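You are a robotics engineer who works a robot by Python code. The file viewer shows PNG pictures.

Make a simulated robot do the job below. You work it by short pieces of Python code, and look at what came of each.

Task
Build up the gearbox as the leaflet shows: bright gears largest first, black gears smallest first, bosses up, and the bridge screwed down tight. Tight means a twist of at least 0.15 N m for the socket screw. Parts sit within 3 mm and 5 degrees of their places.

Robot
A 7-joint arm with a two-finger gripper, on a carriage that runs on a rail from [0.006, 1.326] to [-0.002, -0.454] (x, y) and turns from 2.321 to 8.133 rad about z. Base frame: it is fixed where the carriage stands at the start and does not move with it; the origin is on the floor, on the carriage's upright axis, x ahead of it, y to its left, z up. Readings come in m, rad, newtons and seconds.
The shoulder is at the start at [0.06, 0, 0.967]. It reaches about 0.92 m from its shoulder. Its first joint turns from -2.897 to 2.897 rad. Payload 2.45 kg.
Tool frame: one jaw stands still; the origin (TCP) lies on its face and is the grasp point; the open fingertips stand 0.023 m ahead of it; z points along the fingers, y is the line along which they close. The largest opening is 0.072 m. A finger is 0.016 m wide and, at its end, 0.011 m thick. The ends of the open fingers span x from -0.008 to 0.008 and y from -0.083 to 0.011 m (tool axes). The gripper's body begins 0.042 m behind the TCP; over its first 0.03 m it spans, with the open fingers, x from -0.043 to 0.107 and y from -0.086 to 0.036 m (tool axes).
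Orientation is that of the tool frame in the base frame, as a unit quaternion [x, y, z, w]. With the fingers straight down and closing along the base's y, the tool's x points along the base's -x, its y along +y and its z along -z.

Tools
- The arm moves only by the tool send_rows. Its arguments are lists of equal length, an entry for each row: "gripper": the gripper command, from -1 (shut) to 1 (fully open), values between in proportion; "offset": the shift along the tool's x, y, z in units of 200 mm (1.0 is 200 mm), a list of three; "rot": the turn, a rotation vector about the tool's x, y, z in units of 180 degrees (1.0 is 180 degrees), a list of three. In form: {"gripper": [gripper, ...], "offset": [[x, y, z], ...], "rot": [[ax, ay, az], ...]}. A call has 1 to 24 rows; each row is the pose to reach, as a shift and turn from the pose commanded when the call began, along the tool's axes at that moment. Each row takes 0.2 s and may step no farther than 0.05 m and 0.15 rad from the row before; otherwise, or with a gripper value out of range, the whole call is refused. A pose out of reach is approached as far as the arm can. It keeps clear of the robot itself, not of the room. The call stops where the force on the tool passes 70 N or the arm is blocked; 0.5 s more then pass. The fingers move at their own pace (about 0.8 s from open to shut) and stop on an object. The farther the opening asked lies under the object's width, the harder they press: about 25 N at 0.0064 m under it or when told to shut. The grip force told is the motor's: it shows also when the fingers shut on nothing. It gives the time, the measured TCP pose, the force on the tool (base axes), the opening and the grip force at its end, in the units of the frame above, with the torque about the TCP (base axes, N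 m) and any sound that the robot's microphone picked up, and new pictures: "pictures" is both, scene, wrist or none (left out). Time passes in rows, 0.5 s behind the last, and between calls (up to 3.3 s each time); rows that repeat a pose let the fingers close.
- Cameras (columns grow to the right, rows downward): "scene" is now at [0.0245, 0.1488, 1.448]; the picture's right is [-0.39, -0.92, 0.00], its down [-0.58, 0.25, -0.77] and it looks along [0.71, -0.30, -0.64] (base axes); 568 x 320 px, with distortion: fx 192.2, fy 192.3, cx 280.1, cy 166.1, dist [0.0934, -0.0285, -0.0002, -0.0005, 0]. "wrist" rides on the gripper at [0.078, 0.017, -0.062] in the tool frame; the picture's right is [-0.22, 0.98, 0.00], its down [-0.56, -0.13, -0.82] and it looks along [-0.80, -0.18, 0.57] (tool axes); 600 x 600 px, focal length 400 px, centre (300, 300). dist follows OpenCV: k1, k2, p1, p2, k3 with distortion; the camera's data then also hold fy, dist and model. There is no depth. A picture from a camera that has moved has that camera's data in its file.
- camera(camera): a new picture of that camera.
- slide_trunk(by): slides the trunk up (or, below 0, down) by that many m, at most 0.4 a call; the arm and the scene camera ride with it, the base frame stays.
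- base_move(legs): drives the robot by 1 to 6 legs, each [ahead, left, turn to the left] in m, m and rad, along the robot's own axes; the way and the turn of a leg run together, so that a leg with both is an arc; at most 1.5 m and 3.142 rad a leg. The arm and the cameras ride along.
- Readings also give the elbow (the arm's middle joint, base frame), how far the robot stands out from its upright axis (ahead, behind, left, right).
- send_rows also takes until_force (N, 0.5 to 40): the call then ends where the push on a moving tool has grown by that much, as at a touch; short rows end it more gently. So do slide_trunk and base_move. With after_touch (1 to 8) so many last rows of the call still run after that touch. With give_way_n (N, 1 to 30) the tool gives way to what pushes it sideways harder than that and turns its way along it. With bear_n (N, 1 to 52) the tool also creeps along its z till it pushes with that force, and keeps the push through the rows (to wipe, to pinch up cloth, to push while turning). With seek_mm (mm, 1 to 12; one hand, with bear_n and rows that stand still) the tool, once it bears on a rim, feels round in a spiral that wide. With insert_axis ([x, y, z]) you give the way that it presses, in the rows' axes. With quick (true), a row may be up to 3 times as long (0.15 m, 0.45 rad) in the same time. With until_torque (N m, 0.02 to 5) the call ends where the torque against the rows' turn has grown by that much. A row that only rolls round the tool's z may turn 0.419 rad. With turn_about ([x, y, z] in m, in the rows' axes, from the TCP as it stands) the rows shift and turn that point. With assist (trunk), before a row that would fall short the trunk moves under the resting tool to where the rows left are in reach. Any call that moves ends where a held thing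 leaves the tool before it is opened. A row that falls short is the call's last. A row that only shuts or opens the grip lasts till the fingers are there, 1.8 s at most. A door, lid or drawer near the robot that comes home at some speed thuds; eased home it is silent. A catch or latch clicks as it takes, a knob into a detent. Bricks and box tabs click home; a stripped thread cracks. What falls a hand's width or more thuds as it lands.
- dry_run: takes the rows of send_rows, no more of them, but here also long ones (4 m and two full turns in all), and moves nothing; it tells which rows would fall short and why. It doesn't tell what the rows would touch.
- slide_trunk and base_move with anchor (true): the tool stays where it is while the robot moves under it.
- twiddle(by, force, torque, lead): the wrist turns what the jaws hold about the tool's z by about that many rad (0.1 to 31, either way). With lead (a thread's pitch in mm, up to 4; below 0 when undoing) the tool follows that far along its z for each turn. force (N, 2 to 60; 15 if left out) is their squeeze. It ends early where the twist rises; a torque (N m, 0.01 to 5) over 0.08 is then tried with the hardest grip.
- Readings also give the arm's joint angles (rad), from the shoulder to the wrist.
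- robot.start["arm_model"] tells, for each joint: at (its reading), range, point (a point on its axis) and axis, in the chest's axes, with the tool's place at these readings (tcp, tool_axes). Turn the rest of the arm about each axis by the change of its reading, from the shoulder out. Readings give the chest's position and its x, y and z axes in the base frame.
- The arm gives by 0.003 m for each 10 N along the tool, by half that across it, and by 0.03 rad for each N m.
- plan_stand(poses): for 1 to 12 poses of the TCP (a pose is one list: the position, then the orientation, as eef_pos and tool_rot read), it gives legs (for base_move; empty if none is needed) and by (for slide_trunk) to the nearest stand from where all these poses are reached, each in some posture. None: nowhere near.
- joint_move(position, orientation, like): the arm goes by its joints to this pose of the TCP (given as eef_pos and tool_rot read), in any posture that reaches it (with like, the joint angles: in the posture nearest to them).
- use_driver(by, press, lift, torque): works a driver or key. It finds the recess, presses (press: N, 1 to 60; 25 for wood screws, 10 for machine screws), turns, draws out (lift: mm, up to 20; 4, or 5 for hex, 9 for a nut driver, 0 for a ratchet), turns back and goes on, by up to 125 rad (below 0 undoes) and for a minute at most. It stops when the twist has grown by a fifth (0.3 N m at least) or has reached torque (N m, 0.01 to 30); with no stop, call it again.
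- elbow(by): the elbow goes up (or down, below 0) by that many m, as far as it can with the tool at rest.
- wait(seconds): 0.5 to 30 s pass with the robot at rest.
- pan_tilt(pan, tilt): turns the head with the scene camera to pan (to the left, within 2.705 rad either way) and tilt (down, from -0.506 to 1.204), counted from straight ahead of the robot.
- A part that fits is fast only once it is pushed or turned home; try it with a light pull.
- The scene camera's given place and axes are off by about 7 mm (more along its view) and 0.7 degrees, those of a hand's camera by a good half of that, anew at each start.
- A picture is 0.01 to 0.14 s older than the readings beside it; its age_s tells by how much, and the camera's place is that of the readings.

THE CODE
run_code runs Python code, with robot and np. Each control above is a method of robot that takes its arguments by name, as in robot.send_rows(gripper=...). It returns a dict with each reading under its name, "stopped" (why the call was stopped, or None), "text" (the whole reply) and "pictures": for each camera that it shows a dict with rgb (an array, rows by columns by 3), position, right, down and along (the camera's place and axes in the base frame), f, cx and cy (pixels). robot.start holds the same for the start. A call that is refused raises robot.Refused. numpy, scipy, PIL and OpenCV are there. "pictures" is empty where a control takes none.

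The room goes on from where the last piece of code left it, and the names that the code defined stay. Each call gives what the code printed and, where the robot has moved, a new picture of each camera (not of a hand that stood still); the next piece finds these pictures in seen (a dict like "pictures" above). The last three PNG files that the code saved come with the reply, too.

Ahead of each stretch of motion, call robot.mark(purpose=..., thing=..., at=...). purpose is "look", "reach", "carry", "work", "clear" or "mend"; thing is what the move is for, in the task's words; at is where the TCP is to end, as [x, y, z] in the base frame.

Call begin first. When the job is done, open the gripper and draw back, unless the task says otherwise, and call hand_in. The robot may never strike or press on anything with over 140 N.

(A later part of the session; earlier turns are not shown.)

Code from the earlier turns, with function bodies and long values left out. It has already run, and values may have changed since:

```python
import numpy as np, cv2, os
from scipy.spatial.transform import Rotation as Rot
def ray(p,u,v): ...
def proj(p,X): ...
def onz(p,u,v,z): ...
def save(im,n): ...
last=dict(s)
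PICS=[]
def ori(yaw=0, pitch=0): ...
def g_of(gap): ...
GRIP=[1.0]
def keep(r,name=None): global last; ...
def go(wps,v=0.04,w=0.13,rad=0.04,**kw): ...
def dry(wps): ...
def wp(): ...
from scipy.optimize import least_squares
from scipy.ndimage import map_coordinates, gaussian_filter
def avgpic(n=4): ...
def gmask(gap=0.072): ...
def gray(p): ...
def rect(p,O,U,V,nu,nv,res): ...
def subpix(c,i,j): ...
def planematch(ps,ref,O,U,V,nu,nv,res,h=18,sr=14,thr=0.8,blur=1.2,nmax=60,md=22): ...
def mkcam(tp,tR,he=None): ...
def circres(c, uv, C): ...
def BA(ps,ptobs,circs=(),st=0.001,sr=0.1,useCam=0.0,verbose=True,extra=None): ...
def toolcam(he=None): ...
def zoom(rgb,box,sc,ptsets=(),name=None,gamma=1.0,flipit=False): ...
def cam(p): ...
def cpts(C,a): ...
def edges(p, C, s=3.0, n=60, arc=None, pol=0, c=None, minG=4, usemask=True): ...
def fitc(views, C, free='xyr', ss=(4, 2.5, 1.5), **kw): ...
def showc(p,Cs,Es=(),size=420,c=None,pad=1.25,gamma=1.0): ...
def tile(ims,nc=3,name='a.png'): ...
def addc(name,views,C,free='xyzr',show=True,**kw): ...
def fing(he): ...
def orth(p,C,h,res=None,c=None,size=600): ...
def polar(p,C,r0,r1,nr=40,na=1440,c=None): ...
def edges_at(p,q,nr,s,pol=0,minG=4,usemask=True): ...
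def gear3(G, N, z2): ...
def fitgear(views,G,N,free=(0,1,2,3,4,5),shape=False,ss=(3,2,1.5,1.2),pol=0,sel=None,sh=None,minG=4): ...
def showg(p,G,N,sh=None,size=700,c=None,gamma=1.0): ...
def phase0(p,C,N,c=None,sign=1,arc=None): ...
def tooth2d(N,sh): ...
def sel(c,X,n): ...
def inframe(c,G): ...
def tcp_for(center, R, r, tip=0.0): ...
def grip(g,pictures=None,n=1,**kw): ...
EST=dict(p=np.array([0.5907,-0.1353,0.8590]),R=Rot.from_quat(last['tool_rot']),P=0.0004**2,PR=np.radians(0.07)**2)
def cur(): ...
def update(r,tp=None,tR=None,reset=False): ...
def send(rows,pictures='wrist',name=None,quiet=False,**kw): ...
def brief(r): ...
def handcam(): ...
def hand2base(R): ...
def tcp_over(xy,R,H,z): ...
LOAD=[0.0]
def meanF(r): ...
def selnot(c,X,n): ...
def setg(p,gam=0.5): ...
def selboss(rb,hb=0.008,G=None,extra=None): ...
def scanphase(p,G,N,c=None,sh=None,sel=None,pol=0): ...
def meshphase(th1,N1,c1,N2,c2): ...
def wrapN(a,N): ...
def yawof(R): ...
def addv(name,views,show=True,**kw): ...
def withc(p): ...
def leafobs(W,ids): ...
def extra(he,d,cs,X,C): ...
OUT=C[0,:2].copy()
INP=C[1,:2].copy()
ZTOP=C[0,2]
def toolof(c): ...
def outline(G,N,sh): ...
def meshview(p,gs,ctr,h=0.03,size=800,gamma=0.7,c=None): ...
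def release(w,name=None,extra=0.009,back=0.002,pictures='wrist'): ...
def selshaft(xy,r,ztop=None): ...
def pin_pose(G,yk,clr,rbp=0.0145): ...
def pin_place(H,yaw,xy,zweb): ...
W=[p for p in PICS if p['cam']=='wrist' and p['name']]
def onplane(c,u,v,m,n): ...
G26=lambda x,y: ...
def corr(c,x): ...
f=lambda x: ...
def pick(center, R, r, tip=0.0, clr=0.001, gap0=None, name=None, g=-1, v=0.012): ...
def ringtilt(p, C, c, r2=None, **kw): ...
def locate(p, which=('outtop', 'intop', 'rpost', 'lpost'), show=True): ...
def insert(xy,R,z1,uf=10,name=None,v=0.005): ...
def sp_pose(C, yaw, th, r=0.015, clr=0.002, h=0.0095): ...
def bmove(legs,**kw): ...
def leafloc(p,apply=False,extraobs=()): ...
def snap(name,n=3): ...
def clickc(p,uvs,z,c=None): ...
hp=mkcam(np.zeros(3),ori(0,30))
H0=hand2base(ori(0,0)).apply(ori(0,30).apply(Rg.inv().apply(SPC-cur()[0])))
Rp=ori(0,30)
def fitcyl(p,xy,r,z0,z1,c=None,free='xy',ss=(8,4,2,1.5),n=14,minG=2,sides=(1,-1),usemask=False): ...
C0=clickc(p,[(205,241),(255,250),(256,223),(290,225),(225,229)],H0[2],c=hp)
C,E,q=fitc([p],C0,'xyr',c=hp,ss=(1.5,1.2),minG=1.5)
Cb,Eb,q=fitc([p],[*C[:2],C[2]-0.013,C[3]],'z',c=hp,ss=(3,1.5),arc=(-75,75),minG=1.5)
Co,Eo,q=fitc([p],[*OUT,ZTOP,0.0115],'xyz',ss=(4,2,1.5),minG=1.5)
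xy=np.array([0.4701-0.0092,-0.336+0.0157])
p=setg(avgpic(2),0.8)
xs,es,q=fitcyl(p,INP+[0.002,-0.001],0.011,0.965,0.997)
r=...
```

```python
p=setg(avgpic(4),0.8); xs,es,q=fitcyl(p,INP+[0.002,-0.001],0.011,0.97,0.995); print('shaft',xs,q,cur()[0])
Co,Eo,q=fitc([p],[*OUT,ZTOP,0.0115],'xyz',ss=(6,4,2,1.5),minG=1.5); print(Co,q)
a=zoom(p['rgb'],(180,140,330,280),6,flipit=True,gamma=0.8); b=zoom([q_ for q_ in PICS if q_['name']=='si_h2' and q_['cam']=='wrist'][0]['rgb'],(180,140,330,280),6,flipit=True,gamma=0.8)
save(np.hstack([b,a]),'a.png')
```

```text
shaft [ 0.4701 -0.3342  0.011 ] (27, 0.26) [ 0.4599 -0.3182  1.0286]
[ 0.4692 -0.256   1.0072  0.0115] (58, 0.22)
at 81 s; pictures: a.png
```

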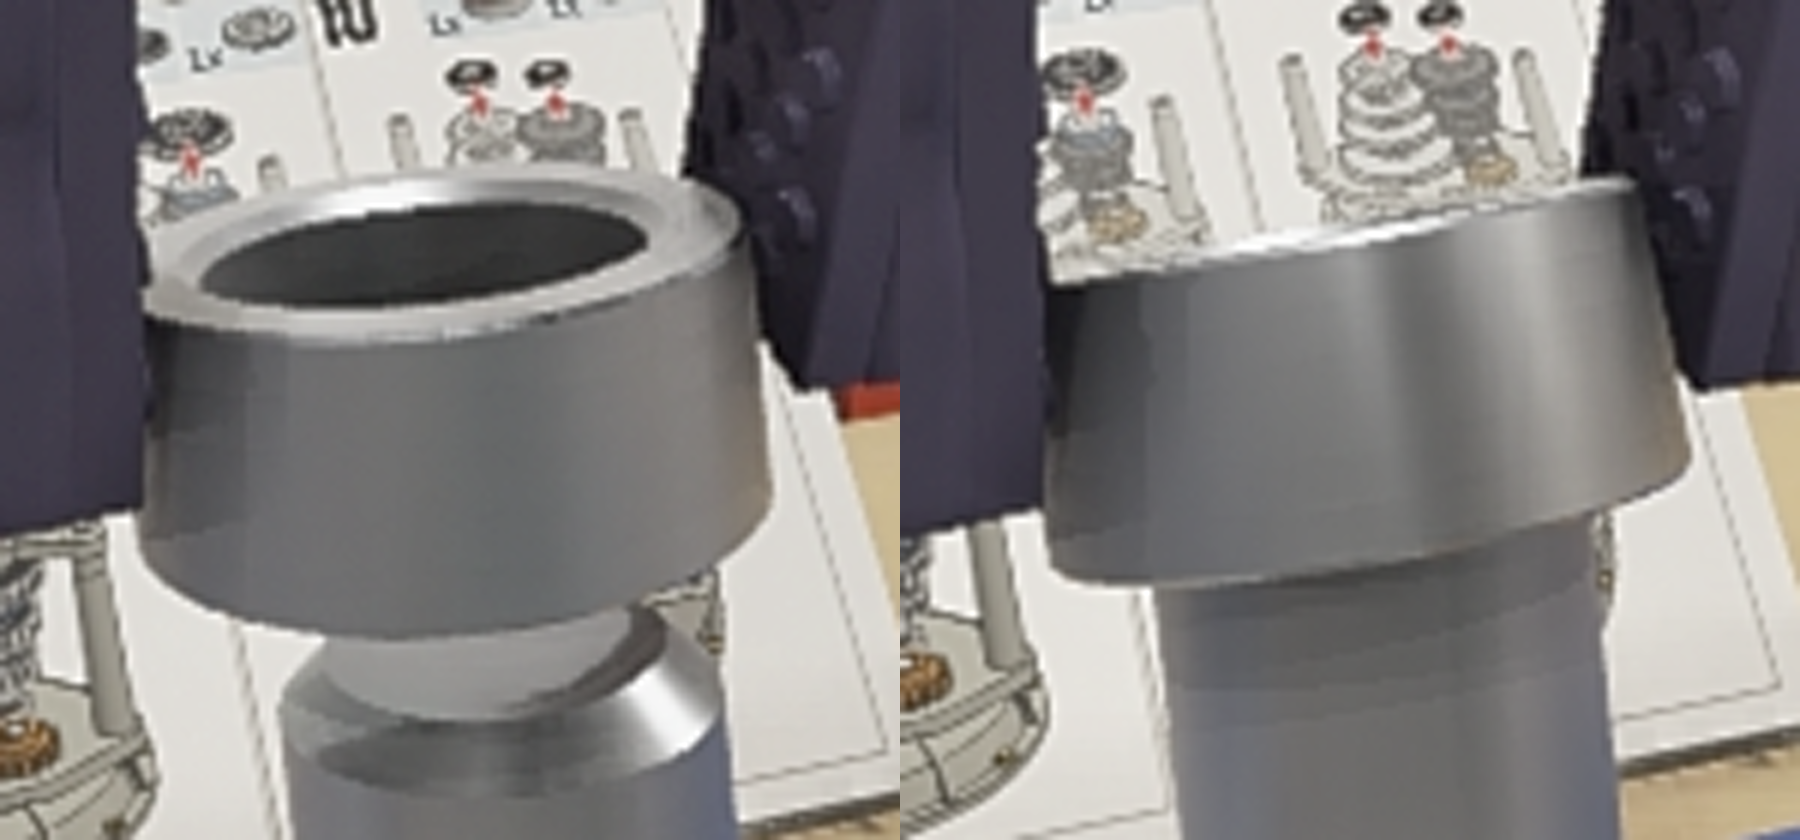

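```python
robot.mark(purpose='mend',thing='steel spacer for the INPUT shaft',at=[0.452,-0.318,0.965])
def turn_about(c,Rw,n,dp=(0,0,0),g=None):
    p0,Rc=cur(); rv=Rw.as_rotvec(); g=GRIP[0] if g is None else g
    return [(np.array(c)+Rot.from_rotvec(rv*u).apply(p0-c)+np.array(dp)*u,Rot.from_rotvec(rv*u)*Rc,g) for u in np.arange(1,n+1)/n]
rows=turn_about(np.array([0.4697,-0.334,1.002]),Rot.from_euler('y',-14,degrees=True),5,dp=(0,-0.0002,0.0003))
r=send(rows+[rows[-1]]*2,name='si_lv')
p=setg(avgpic(4),0.8); zoom(p['rgb'],(180,140,330,280),6,flipit=True,gamma=0.8,name='a.png');
```

```text
t 82.4 pos [ 0.4539 -0.3198  1.0256] est [ 0.4539 -0.3191  1.0257] rpy [ -0.06 -43.79   0.15] F [-1.5, -0.1, -0.5] T [0.02, 0.02, 0.0] gap 0.0308 gf 25.1 stop None
   | mean force: [-0.19, -0.52, -0.17]
at 82 s; pictures: scene, wrist, a.png
```

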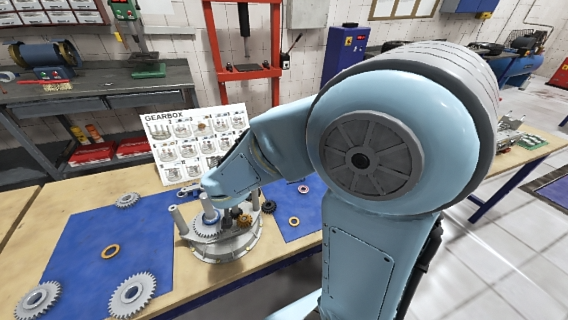

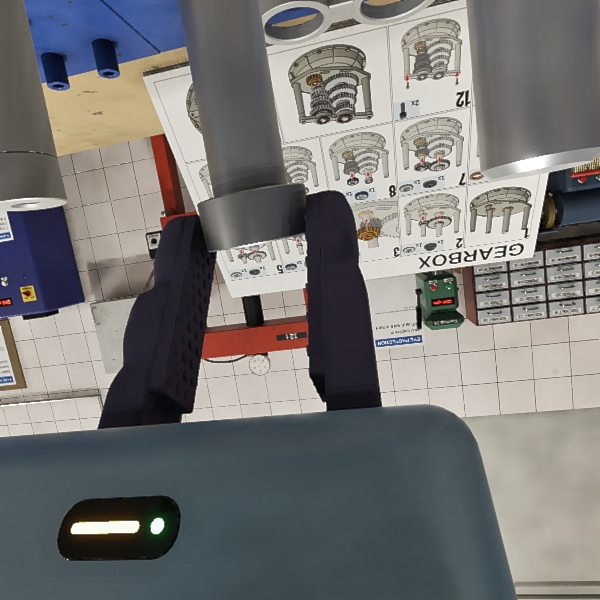

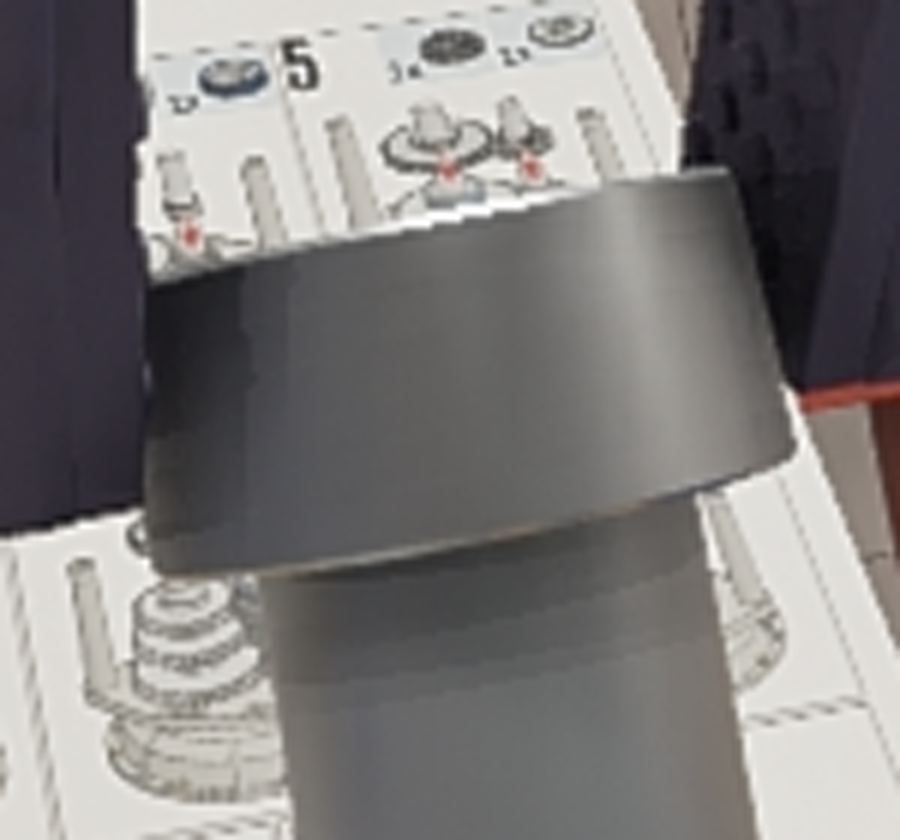

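```python
robot.mark(purpose='carry',thing='steel spacer for the INPUT shaft',at=[0.4537,-0.319,0.96])
p0,Rc=cur()
r=insert(p0[:2]+[-0.0002,-0.0001],Rc,0.960,name='si_in2',uf=8,v=0.004)
if not r['stopped'] and np.linalg.norm(meanF(r))<5:
    robot.mark(purpose='clear',thing='steel spacer for the INPUT shaft',at=[0.40,-0.32,1.0])
    r=release(0.031,'si_rel')
```

```text
t 86.4 pos [ 0.4537 -0.3189  0.9605] est [ 0.4537 -0.3189  0.96  ] rpy [ -0.15 -43.79   0.06] F [-2.5, 0.3, 0.7] T [0.03, 0.03, -0.04] gap 0.0308 gf 25.0 stop None
   | mean force: [-1.36, 0.47, 0.48]
t 87.4 pos [ 0.4555 -0.3171  0.9603] est [ 0.4541 -0.3171  0.96  ] rpy [ -0.06 -43.79   0.15] F [-0.1, -0.5, 0.4] T [-0.02, -0.02, 0.0] gap 0.0398 gf 0.1 stop None
at 87 s; pictures: scene, wrist
```

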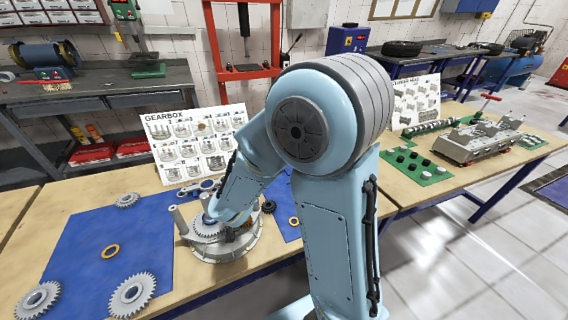

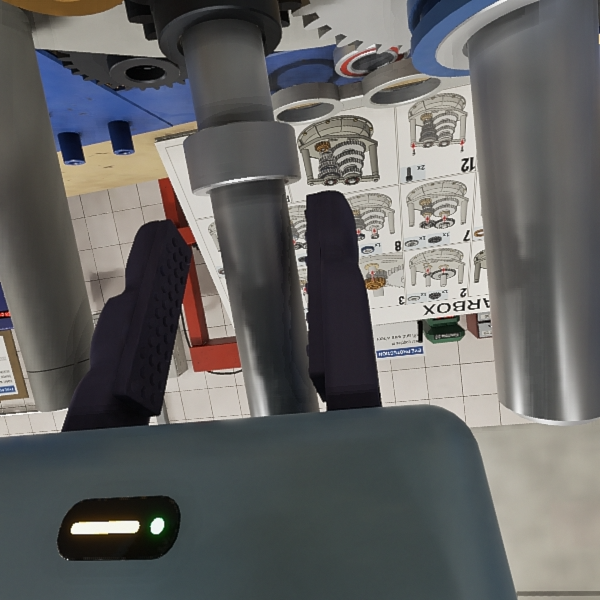

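```python
old=wp()['rgb'].copy(); p=snap('si_rel2',2)
save(np.hstack([zoom(old,(120,0,380,260),3,flipit=True,gamma=0.7),zoom(p['rgb'],(120,0,380,260),3,flipit=True,gamma=0.7)]),'a.png')
```

```text
at 87 s; pictures: a.png
```

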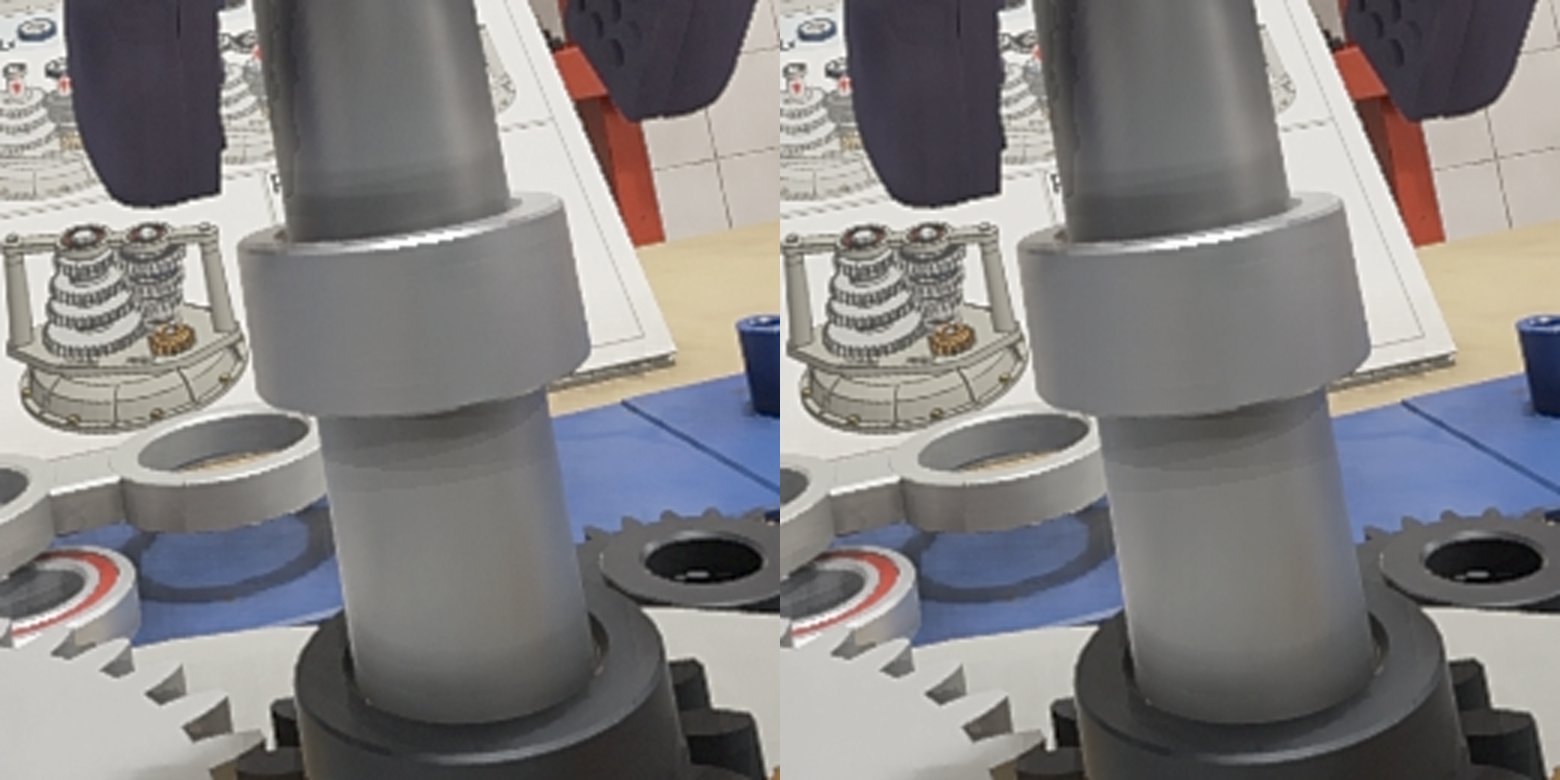

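```python
r=keep(robot.wait(seconds=1.0)); update(r); brief(r)
p=snap('si_rel3',3); setg(p,0.8)
xs,es,q=fitcyl(p,INP+[0.002,0.001],0.011,0.935,0.975); print('shaft',xs,q)
for nm,uv in dict(neartop=(243,185),nearbot=(240,122)).items():
    o,d=ray(cam(p),*uv); t=(xs[0]-0.0155-o[0])/d[0]; print(nm,o+t*d)
save(np.hstack([zoom(old,(120,0,380,260),3,flipit=True,gamma=0.7),zoom(p['rgb'],(120,0,380,260),3,flipit=True,gamma=0.7)]),'a.png')
```

```text
t 88.4 pos [ 0.4553 -0.3171  0.9602] est [ 0.4543 -0.3171  0.9601] rpy [  0.03 -43.79   0.24] F [-0.6, 0.5, -0.5] T [0.01, -0.03, -0.03] gap 0.0398 gf 0.0 stop None
   | mean force: [-0.11, 0.0, -0.06]
shaft [ 0.4695 -0.3342  0.011 ] (28, 0.21)
neartop [ 0.454  -0.3306  0.9337]
nearbot [ 0.454  -0.3286  0.9186]
at 88 s; pictures: scene, wrist, a.png
```

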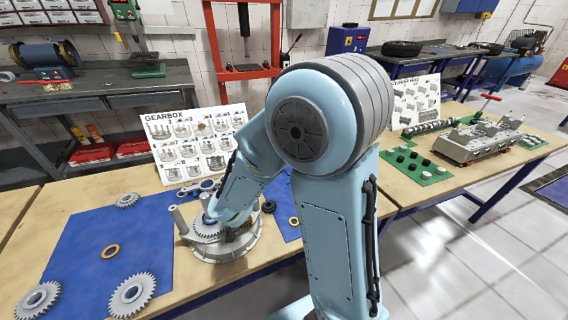

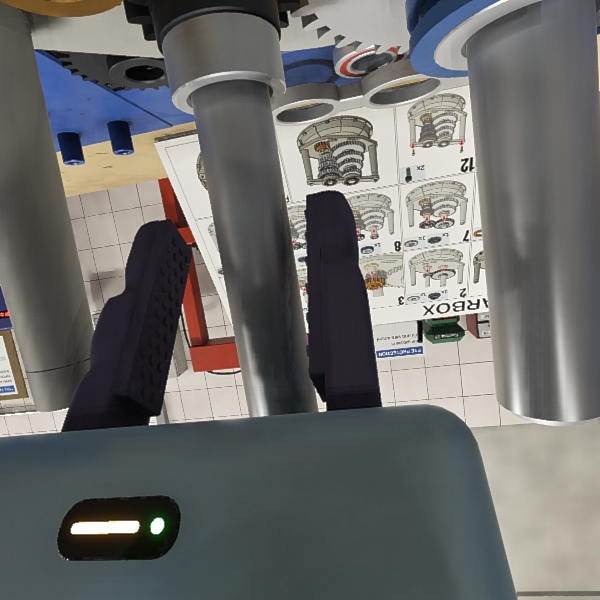

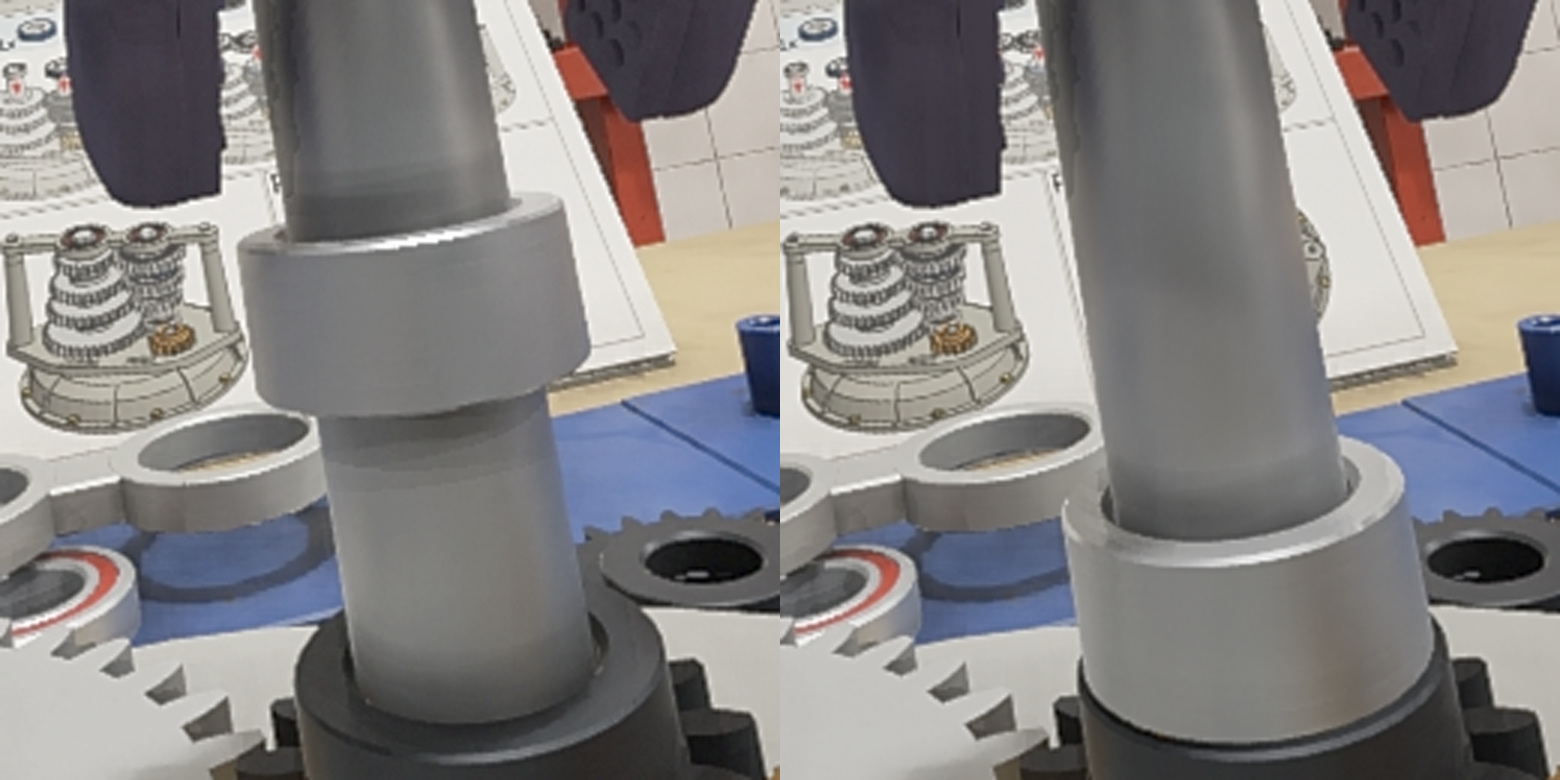

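```python
def PN(n): return [q_ for q_ in PICS if q_['cam']=='wrist' and q_['name']==n][-1]
def shN(N): return np.array([np.interp(N,[14,16,26,38],[0.00178,0.0019,0.0025,0.00295]),0.00192,0.001,0.004,0.0024])
def count(p,C,r,rng=(14,36)):
    pl,m=polar(p,C,r-0.001,r+0.001,5); g=pl.astype(float).mean((0,2)); g=(g-gaussian_filter(g,30,mode='wrap'))*(m.min(0)>0); sp=abs(np.fft.rfft(g))[rng[0]:rng[1]]; k=np.argsort(-sp)[:3]; return k+rng[0],sp[k].round()
ims=[]
p1=setg(PN('way1'),0.5)
for N in (18,19):
    G=np.array([0.4885,-0.4655,0.836,np.radians(-6),0,0]); G[5]=scanphase(p1,G,N,sh=shN(N),sel=selboss(0.02))
    G,_,D,q=fitgear([p1],G,N,sh=shN(N),ss=(3,2,2,1.5,1.2),sel=selboss(0.02),minG=2); print(N,G,np.degrees(G[3:]),q); ims.append(showg(p1,G,N,shN(N),size=450,gamma=0.5))
    if N==18: GK2=G
ims.append(showg(PN('p_h'),GK2,18,shN(18),size=450,gamma=0.5))
ims+=[(255*(orth(PN('b1_h'),[0.585,-0.42,0.833],0.06,size=450)/255.)**0.5).astype(np.uint8),(255*(orth(PN('b1_rel'),[0.585,-0.42,0.833],0.06,size=450)/255.)**0.5).astype(np.uint8),(255*(orth(W[0],[0.355,-0.725,0.836],0.06,size=450)/255.)**0.5).astype(np.uint8)]
tile(ims,3)
```

```text
18 [ 0.4897 -0.4666  0.8328 -0.0779 -0.1139  0.2628] [-4.4611 -6.5271 15.0551] (112, 0.35)
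19 [ 0.4863 -0.4621  0.8397 -0.164   0.019   0.1282] [-9.3974  1.0862  7.3425] (122, 0.25)
at 88 s; pictures: a.png
```

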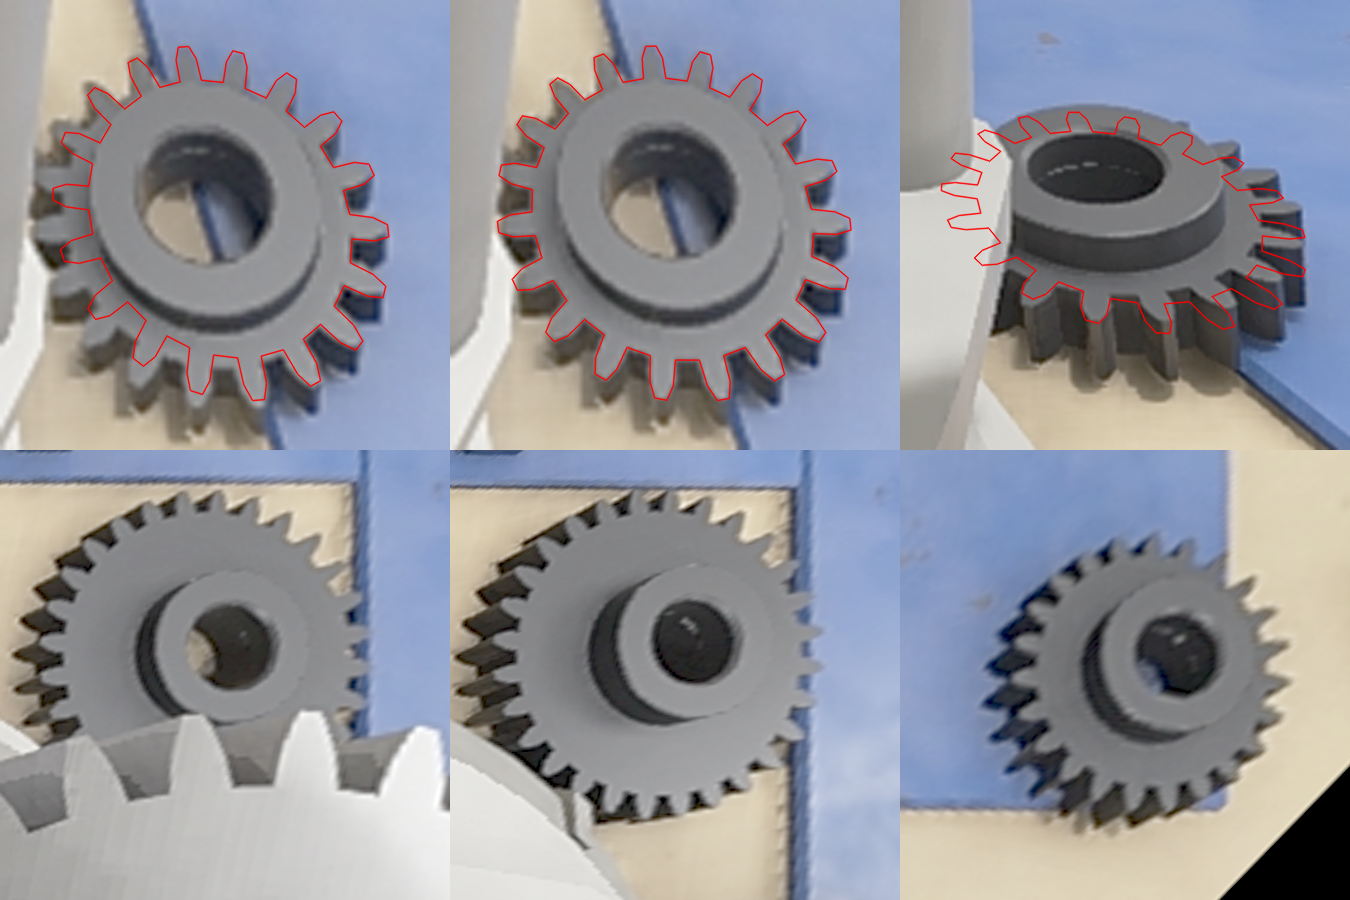

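```python
G=np.array([0.4863,-0.4621,0.8397,-0.164,0.019,0.1282]); p2=setg(PN('p_h'),0.5)
def sel2(c,X,n):
    ok=selboss(0.02)(c,X,n)
    if c is not p1['c']: ok&=X[:,1]<-0.458
    return ok
GK2,_,D,q=fitgear([p1,p2],G,19,sh=shN(19),ss=(4,3,2,1.5,1.2),sel=sel2,minG=2); print(GK2,np.degrees(GK2[3:]),q)
tile([showg(p1,GK2,19,shN(19),size=500,gamma=0.5),showg(p2,GK2,19,shN(19),size=500,gamma=0.5)],2)
def lean_pose(G,yk,th,rb,clr,h=0.0007,a=0.0045):
    R=Rot.from_rotvec([G[3],G[4],0])*ori(yk,th); t=np.radians(th)
    c=np.array([0.008,-rb-clr,0.024])+a*np.array([-np.cos(t),0,np.sin(t)])-h*np.array([-np.sin(t),0,-np.cos(t)])
    return np.array(G[:3])-R.apply(c),R
tg,Rg=lean_pose(GK2,95,19,0.02,0.002); print(tg,tg+Rg.apply([[-0.043,0.036,-0.042],[-0.043,-0.086,-0.042],[-0.043,0,-0.072],[0.107,0.02,-0.042]]))
p0,Rc=cur()
dry([(p0+[-0.05,0,0.04],ori(0,35)),((0.42,-0.44,1.06),ori(40,15)),(tg+[0,-0.02,0.15],Rg),(tg,Rg)])
```

```text
[ 0.4862 -0.4619  0.84   -0.1549  0.0171  0.1348] [-8.876   0.9788  7.7228] (156, 0.2)
[ 0.4651 -0.4644  0.867 ] [[ 0.4278 -0.4326  0.9171]
 [ 0.5493 -0.4223  0.9134]
 [ 0.465  -0.4348  0.9455]
 [ 0.4555 -0.5784  0.8899]]
every row is in reach
at 88 s; pictures: scene, wrist, a.png
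```

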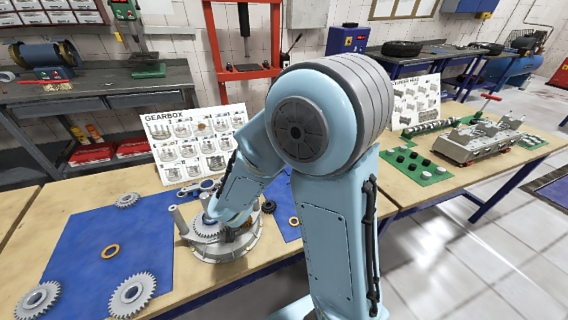

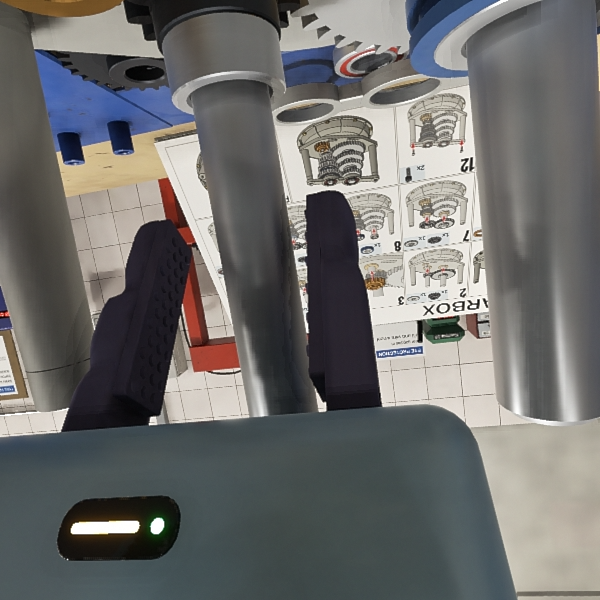

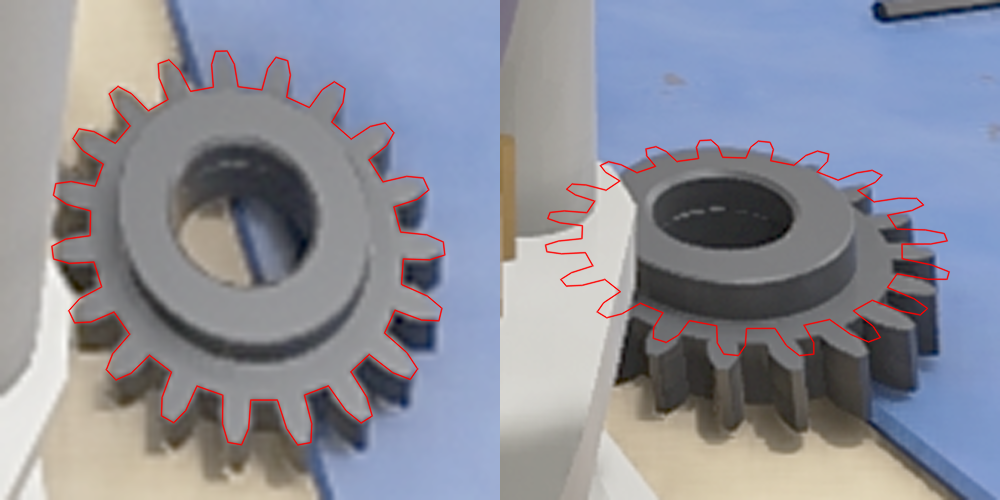

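```python
GK2[:3]=[0.488,-0.4635,0.837]
tg,Rg=lean_pose(GK2,95,19,0.02,0.002); pre=tg+[0,-0.006,0.03]
robot.mark(purpose='reach',thing='second black gear',at=tg.tolist())
p0,Rc=cur()
r=go([(p0+[-0.04,0,0.025],ori(0,40),g_of(0.042)),((0.40,-0.40,1.02),ori(25,25),g_of(0.048)),(tg+[-0.01,-0.045,0.14],Rg,g_of(0.052)),(pre+[0,-0.012,0.03],Rg,g_of(0.052)),(pre,Rg,g_of(0.052))],v=0.035,rad=0.03,name='k2_pre')
p=setg(avgpic(5),0.5); print(r['joint angles'])
G,_,D,q=fitgear([p],GK2,19,sh=shN(19),ss=(8,5,3,2,1.5),sel=selboss(0.02),minG=2); print(G,np.degrees(G[3:]),q)
save(showg(p,G,19,shN(19),gamma=0.5),'a.png')
```

```text
t 96.1 pos [ 0.4692 -0.4728  0.8927] est [ 0.4689 -0.4733  0.8927] rpy [  1.53 -10.3   94.66] F [0.3, -0.6, -0.7] T [-0.03, 0.0, -0.01] gap 0.0516 gf 0.1 stop None
[-2.103, -1.014, -1.719, 2.103, -1.328, 1.264, -1.136]
[ 0.4875 -0.4673  0.8401 -0.1616  0.0573  0.1316] [-9.2609  3.2833  7.5421] (75, 0.51)
at 96 s; pictures: scene, wrist, a.png
```

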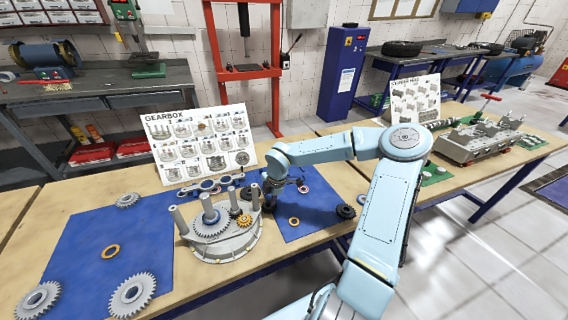

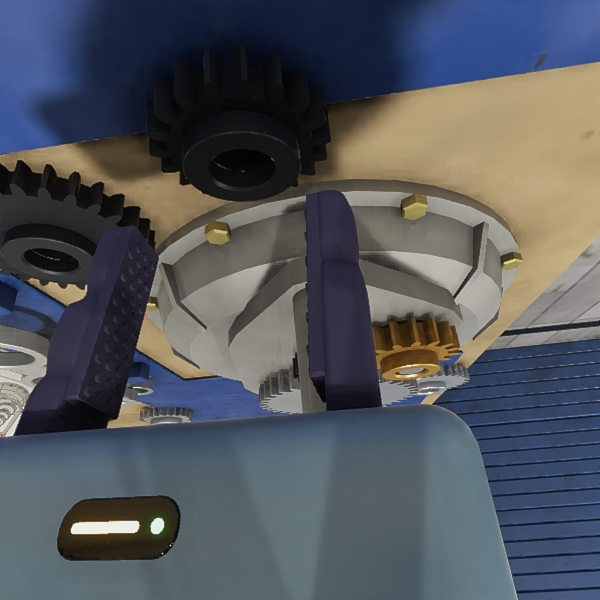

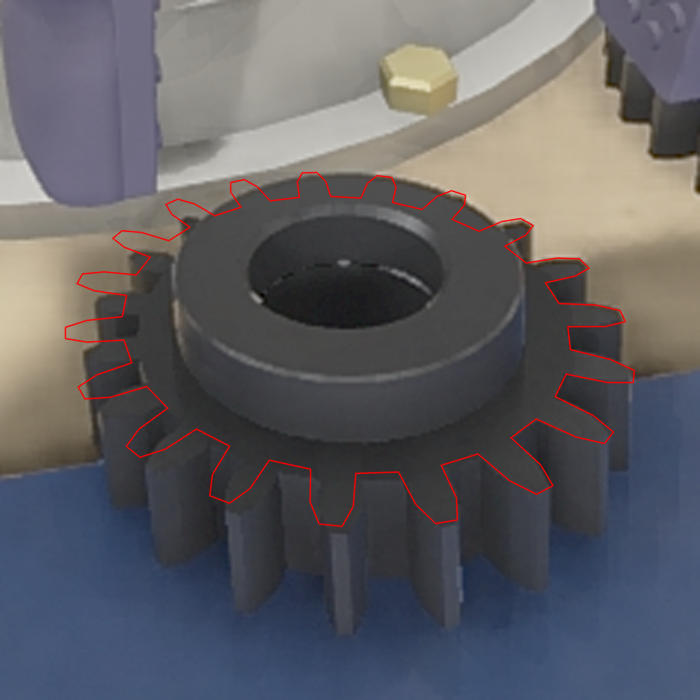

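```python
print(last['elbow'])
def fromboss(p,uvs,rb,tilt,c=None,z0=0.845,hb=0.008,free_tilt=False):
    # uvs: a few rim points of the boss top; scale from the known radius
    c=c or cam(p); G=np.r_[onz(c,*np.mean(uvs,0),z0),tilt]; uvs=np.array(uvs,float)
    f=lambda x,e:circres(inframe(c,np.r_[x[:3],x[3:] if len(x)>3 else tilt]),e,[0,0,0,rb])
    x=least_squares(f,G[:3],args=(uvs,),x_scale=0.001).x
    for s_ in(2,1.5):
        e=edges(p,[0,0,0,rb],s=s_,c=inframe(c,np.r_[x[:3],x[3:] if len(x)>3 else tilt]),minG=1.5)
        sol=least_squares(f,np.r_[x[:3],tilt] if free_tilt and len(x)==3 else x,args=(e,),loss='cauchy',f_scale=0.4,x_scale='jac'); x=sol.x
    G=np.r_[x[:3],x[3:] if len(x)>3 else tilt,0]; print('boss',G[:3],np.degrees(G[3:5]),len(e),np.median(abs(sol.fun)).round(2))
    G[:3]-=Rot.from_rotvec([G[3],G[4],0]).apply([0,0,hb]); return G
G=fromboss(p,[(182,170),(299,161),(238,130),(245,200)],0.0198,[-0.16,0.0],free_tilt=True)
G[5]=scanphase(p,G,19,sh=shN(19),sel=selboss(0.02))
G,_,D,q=fitgear([p],G,19,sh=shN(19),ss=(3,2,1.5),sel=selboss(0.02),minG=1.5); print(G,np.degrees(G[3:]),q)
G2,_,D,q=fitgear([p,p1],G,19,sh=shN(19),ss=(3,2,1.5),sel=selboss(0.02),minG=1.5); print(G2,np.degrees(G2[3:]),q)
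tile([showg(p,G,19,shN(19),gamma=0.5),showg(p1,G,19,shN(19),gamma=0.5)],2)
```

```text
[0.2685, -0.732, 1.1768]
boss [ 0.489  -0.4637  0.8434] [-8.9079 -0.1776] 59 0.15
[ 0.4891 -0.4643  0.8352 -0.1581 -0.0001  0.1342] [-9.0559 -0.0062  7.69  ] (110, 0.25)
[ 0.4891 -0.4635  0.8345 -0.1533  0.0011  0.1391] [-8.7851  0.063   7.9694] (256, 0.38)
at 96 s; pictures: a.png
```

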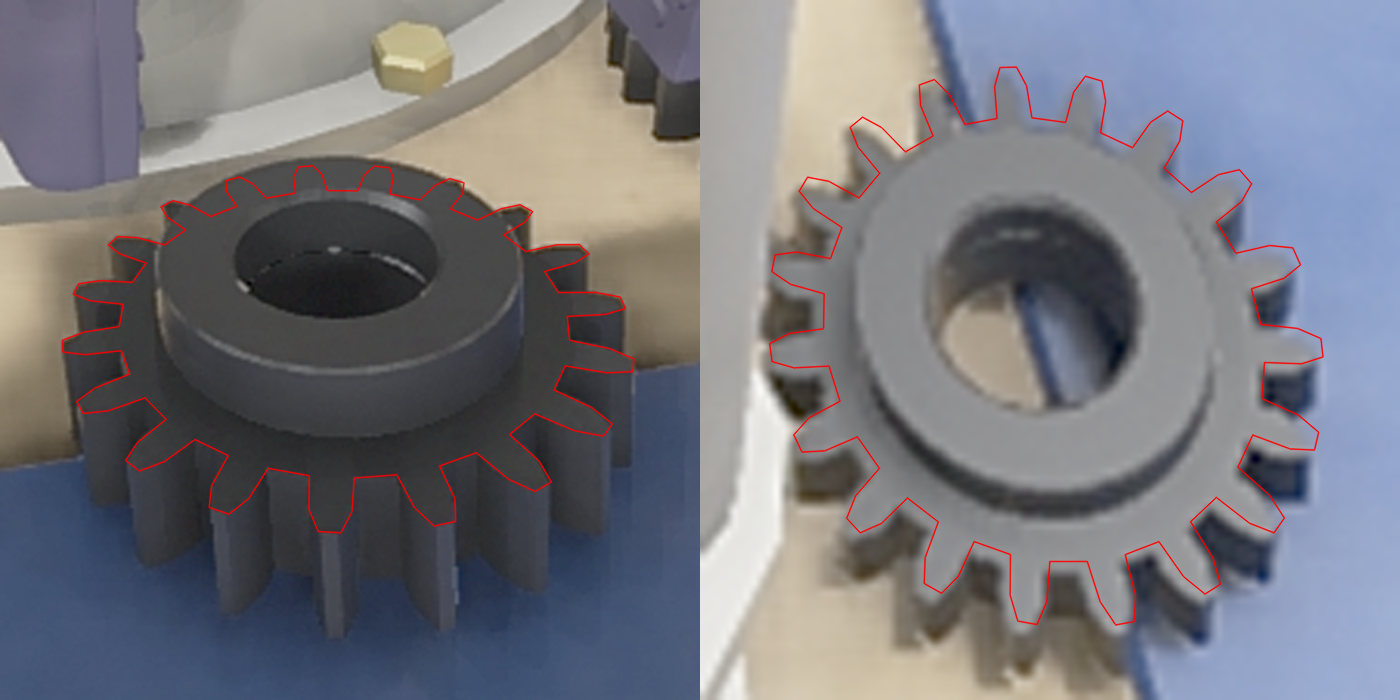

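```python
GK2=G.copy(); TH2=19
tg,Rg=lean_pose(GK2,95,TH2,0.02,0.0008)
r=go([(tg+[-0.0012,-0.001,0.013],Rg,g_of(0.051)),(tg,Rg,g_of(0.049))],v=0.006,rad=0.005,pictures=None,until_force=5)
if not r['stopped']: r=grip(-1,pictures='wrist',name='k2_g')
def inhand(Gw,th=0,tp=None,tR=None):
    # world gear pose -> pose in the frame where the tool is at the origin with ori(0,th)
    if tp is None: tp,tR=EST['true'],EST['R']
    M=ori(0,th)*tR.inv(); Rg_=M*Rot.from_rotvec([Gw[3],Gw[4],0])*Rot.from_euler('z',Gw[5]); n=Rg_.apply([0,0,1]); ax=np.cross([0,0,1],n); ax*=np.arcsin(np.linalg.norm(ax))/max(np.linalg.norm(ax),1e-9)
    return np.r_[M.apply(Gw[:3]-tp),ax[:2],(Rot.from_rotvec(ax).inv()*Rg_).as_rotvec()[2]]
p=setg(avgpic(5),0.5); hp=mkcam(np.zeros(3),ori(0,TH2)); H0=inhand(GK2,TH2); H0[1]=-r['finger_gap']/2; print(H0)
H,_,D,q=fitgear([(p,hp)],H0,19,sh=shN(19),ss=(3,2,1.5),sel=selboss(0.02),minG=1.5); print(H,np.degrees(H[3:]),q)
save(showg(p,H,19,shN(19),c=hp,gamma=0.5),'a.png')
```

```text
t 97.9 pos [ 0.4676 -0.4659  0.8636] est [ 0.4684 -0.4664  0.8625] rpy [ 0.87 -9.94 94.97] F [-0.6, -0.1, -0.2] T [-0.04, -0.02, 0.02] gap 0.0488 gf 0.0 stop None
t 98.8 pos [ 0.4677 -0.4658  0.8637] est [ 0.468  -0.4663  0.8629] rpy [ 0.79 -9.86 94.97] F [0.6, -0.4, -1.0] T [-0.03, 0.01, 0.02] gap 0.0395 gf 25.1 stop None
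   | mean force: [0.03, 0.24, 0.53]
[ 0.0045 -0.0198 -0.0271 -0.0001 -0.001  -1.5261]
[ 0.0051 -0.0199 -0.0268 -0.0014 -0.0032 -1.5259] [ -0.0786  -0.1846 -87.4292] (56, 0.25)
at 99 s; pictures: scene, wrist, a.png
```

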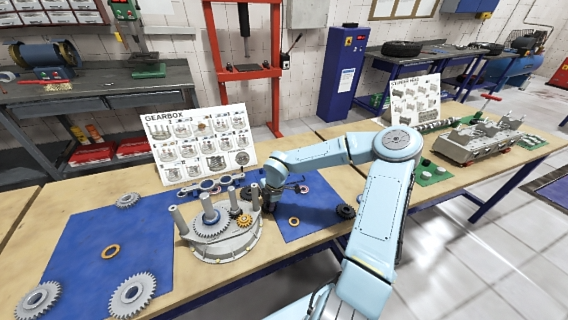

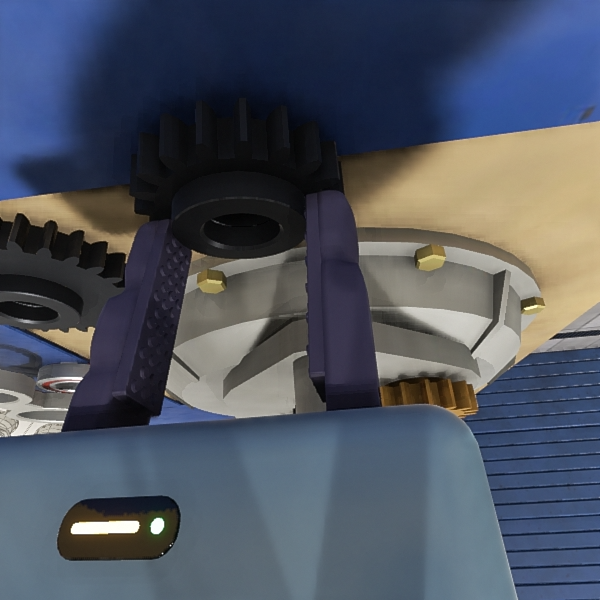

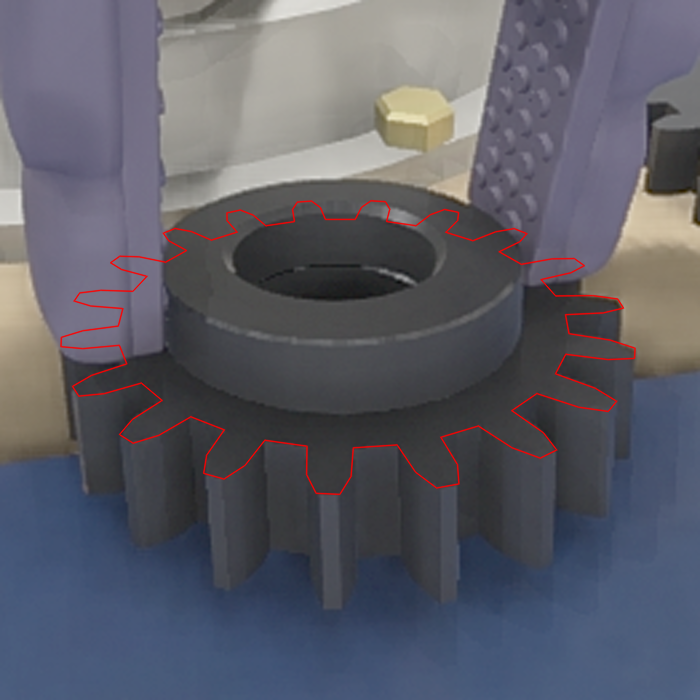

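```python
HK2=H.copy(); HK2[3:5]=0; LOAD[0]=2.2
def place_pose(H,th,yaw,xy,zweb):
    R=Rot.from_euler('z',yaw,degrees=True)*Rot.from_rotvec([H[3],H[4],0]).inv()
    return np.r_[xy,zweb]-R.apply(H[:3]),R*ori(0,th)
OFF=np.array([0.0012,-0.0002])
hv,Rp=place_pose(HK2,TH2,15,INP+OFF,ZTOP+0.012+0.006)
robot.mark(purpose='carry',thing='second black gear',at=(hv-[0,0,0.083]).tolist())
p0,Rc=cur()
r=go([(p0+[0,-0.008,0.04],Rc),((p0[0],p0[1]-0.015,1.075),ori(85,TH2)),(hv+[0,0,0.025],Rp),(hv,Rp)],v=0.038,rad=0.03,name='k2_h')
print(r['joint angles'],r['elbow'])
p=setg(avgpic(4),0.6)
H,_,D,q=fitgear([(p,hp)],HK2,19,sh=shN(19),ss=(4,3,2,1.5),sel=selboss(0.02),minG=1.5); print(H,np.degrees(H[3:]),q)
xs,es,q=fitcyl(p,INP+OFF,0.011,0.93,0.985); print('shaft',xs,q); locate(p,('outtop','rpost'))
tp,tR=toolof(cam(p)); print('axis',tp+(tR*ori(0,TH2).inv()).apply(H[:3]))
save(showg(p,H,19,shN(19),c=hp,gamma=0.5),'a.png')
```

```text
t 102.9 pos [ 0.4582 -0.3157  1.0532] est [ 0.4581 -0.3165  1.0528] rpy [  0.   -19.06  15.27] F [1.1, 0.4, -2.5] T [0.01, 0.06, 0.02] gap 0.0395 gf 24.6 stop None
[-2.269, -0.337, -1.686, 2.068, -0.852, 0.916, 0.403] [0.1757, -0.5336, 1.3509]
[ 0.0051 -0.0198 -0.0268  0.0025 -0.0039 -1.5182] [  0.1457  -0.2215 -86.9873] (56, 0.28)
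shaft [ 0.4691 -0.3354  0.011 ] (20, 0.2)
outtop xy@z [1.3 0.3] xyz [ 0.5 -0.3  0.7] (56, 0.13)
axis [ 0.4683 -0.3342  1.026 ]
at 103 s; pictures: scene, wrist, b.png, a.png
```

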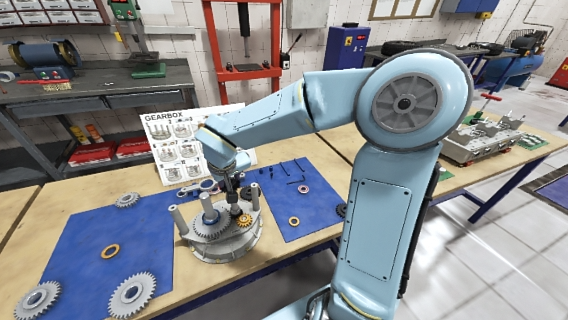

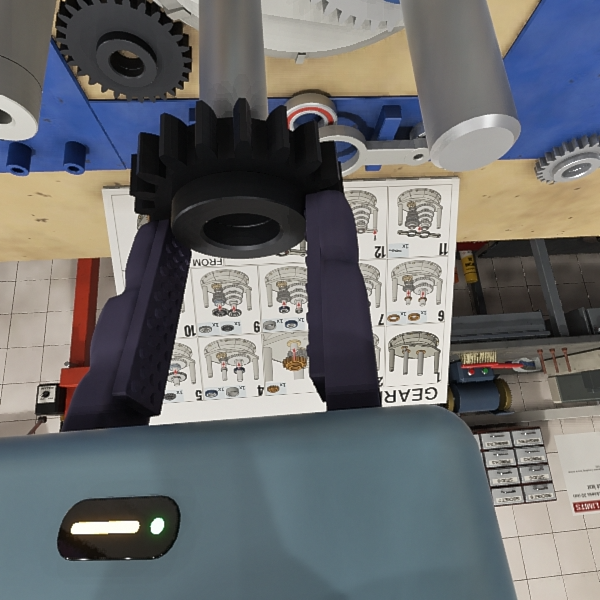

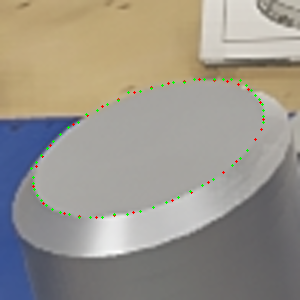

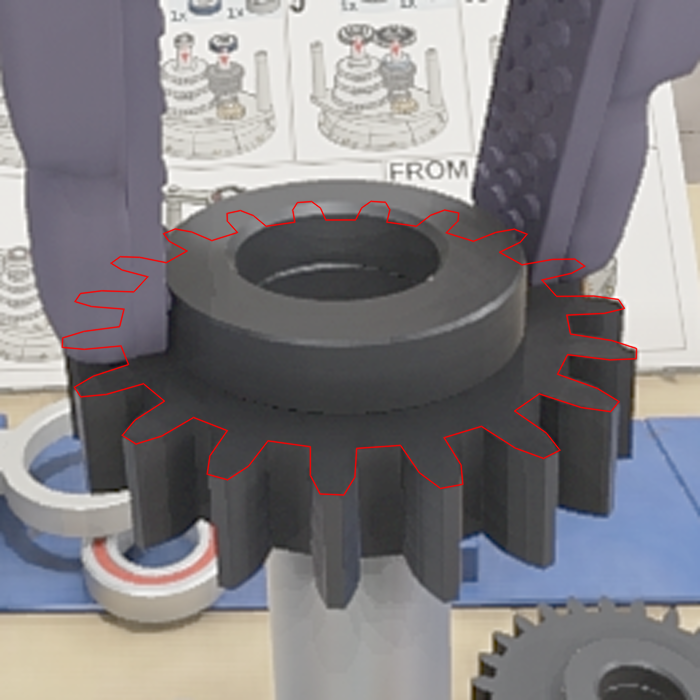

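```python
def release(w,name=None,extra=0.009,back=0.002,pictures='wrist'):
    p0,R=cur(); LOAD[0]=0; e=(p0+R.apply([0,back,0]),R,g_of(w+extra))
    return send([(p0,R,g_of(w+0.005)),(p0+R.apply([0,back/2,0]),R,g_of(w+extra)),e,e],name=name,pictures=pictures)
p0,Rc=cur()
r=insert(p0[:2]+[0.0003,-0.0009],Rp,0.969,name='k2_in',uf=9,v=0.0045)
if not r['stopped'] and np.linalg.norm(meanF(r))<5:
    robot.mark(purpose='clear',thing='second black gear',at=[0.41,-0.33,1.0])
    r=release(0.0395,'k2_rel')
```

```text
t 107.2 pos [ 0.4586 -0.3166  0.9681] est [ 0.4584 -0.3171  0.9685] rpy [  0.1  -19.05  14.67] F [-0.8, 0.1, -2.5] T [0.04, 0.06, -0.01] gap 0.0395 gf 25.1 stop None
   | mean force: [-1.04, -0.13, -2.27]
t 108.4 pos [ 0.4589 -0.3159  0.9689] est [ 0.458  -0.3155  0.9686] rpy [  0.24 -18.95  14.64] F [0.2, -0.1, -0.2] T [0.0, 0.0, 0.0] gap 0.0483 gf 0.0 stop None
at 108 s; pictures: scene, wrist
```

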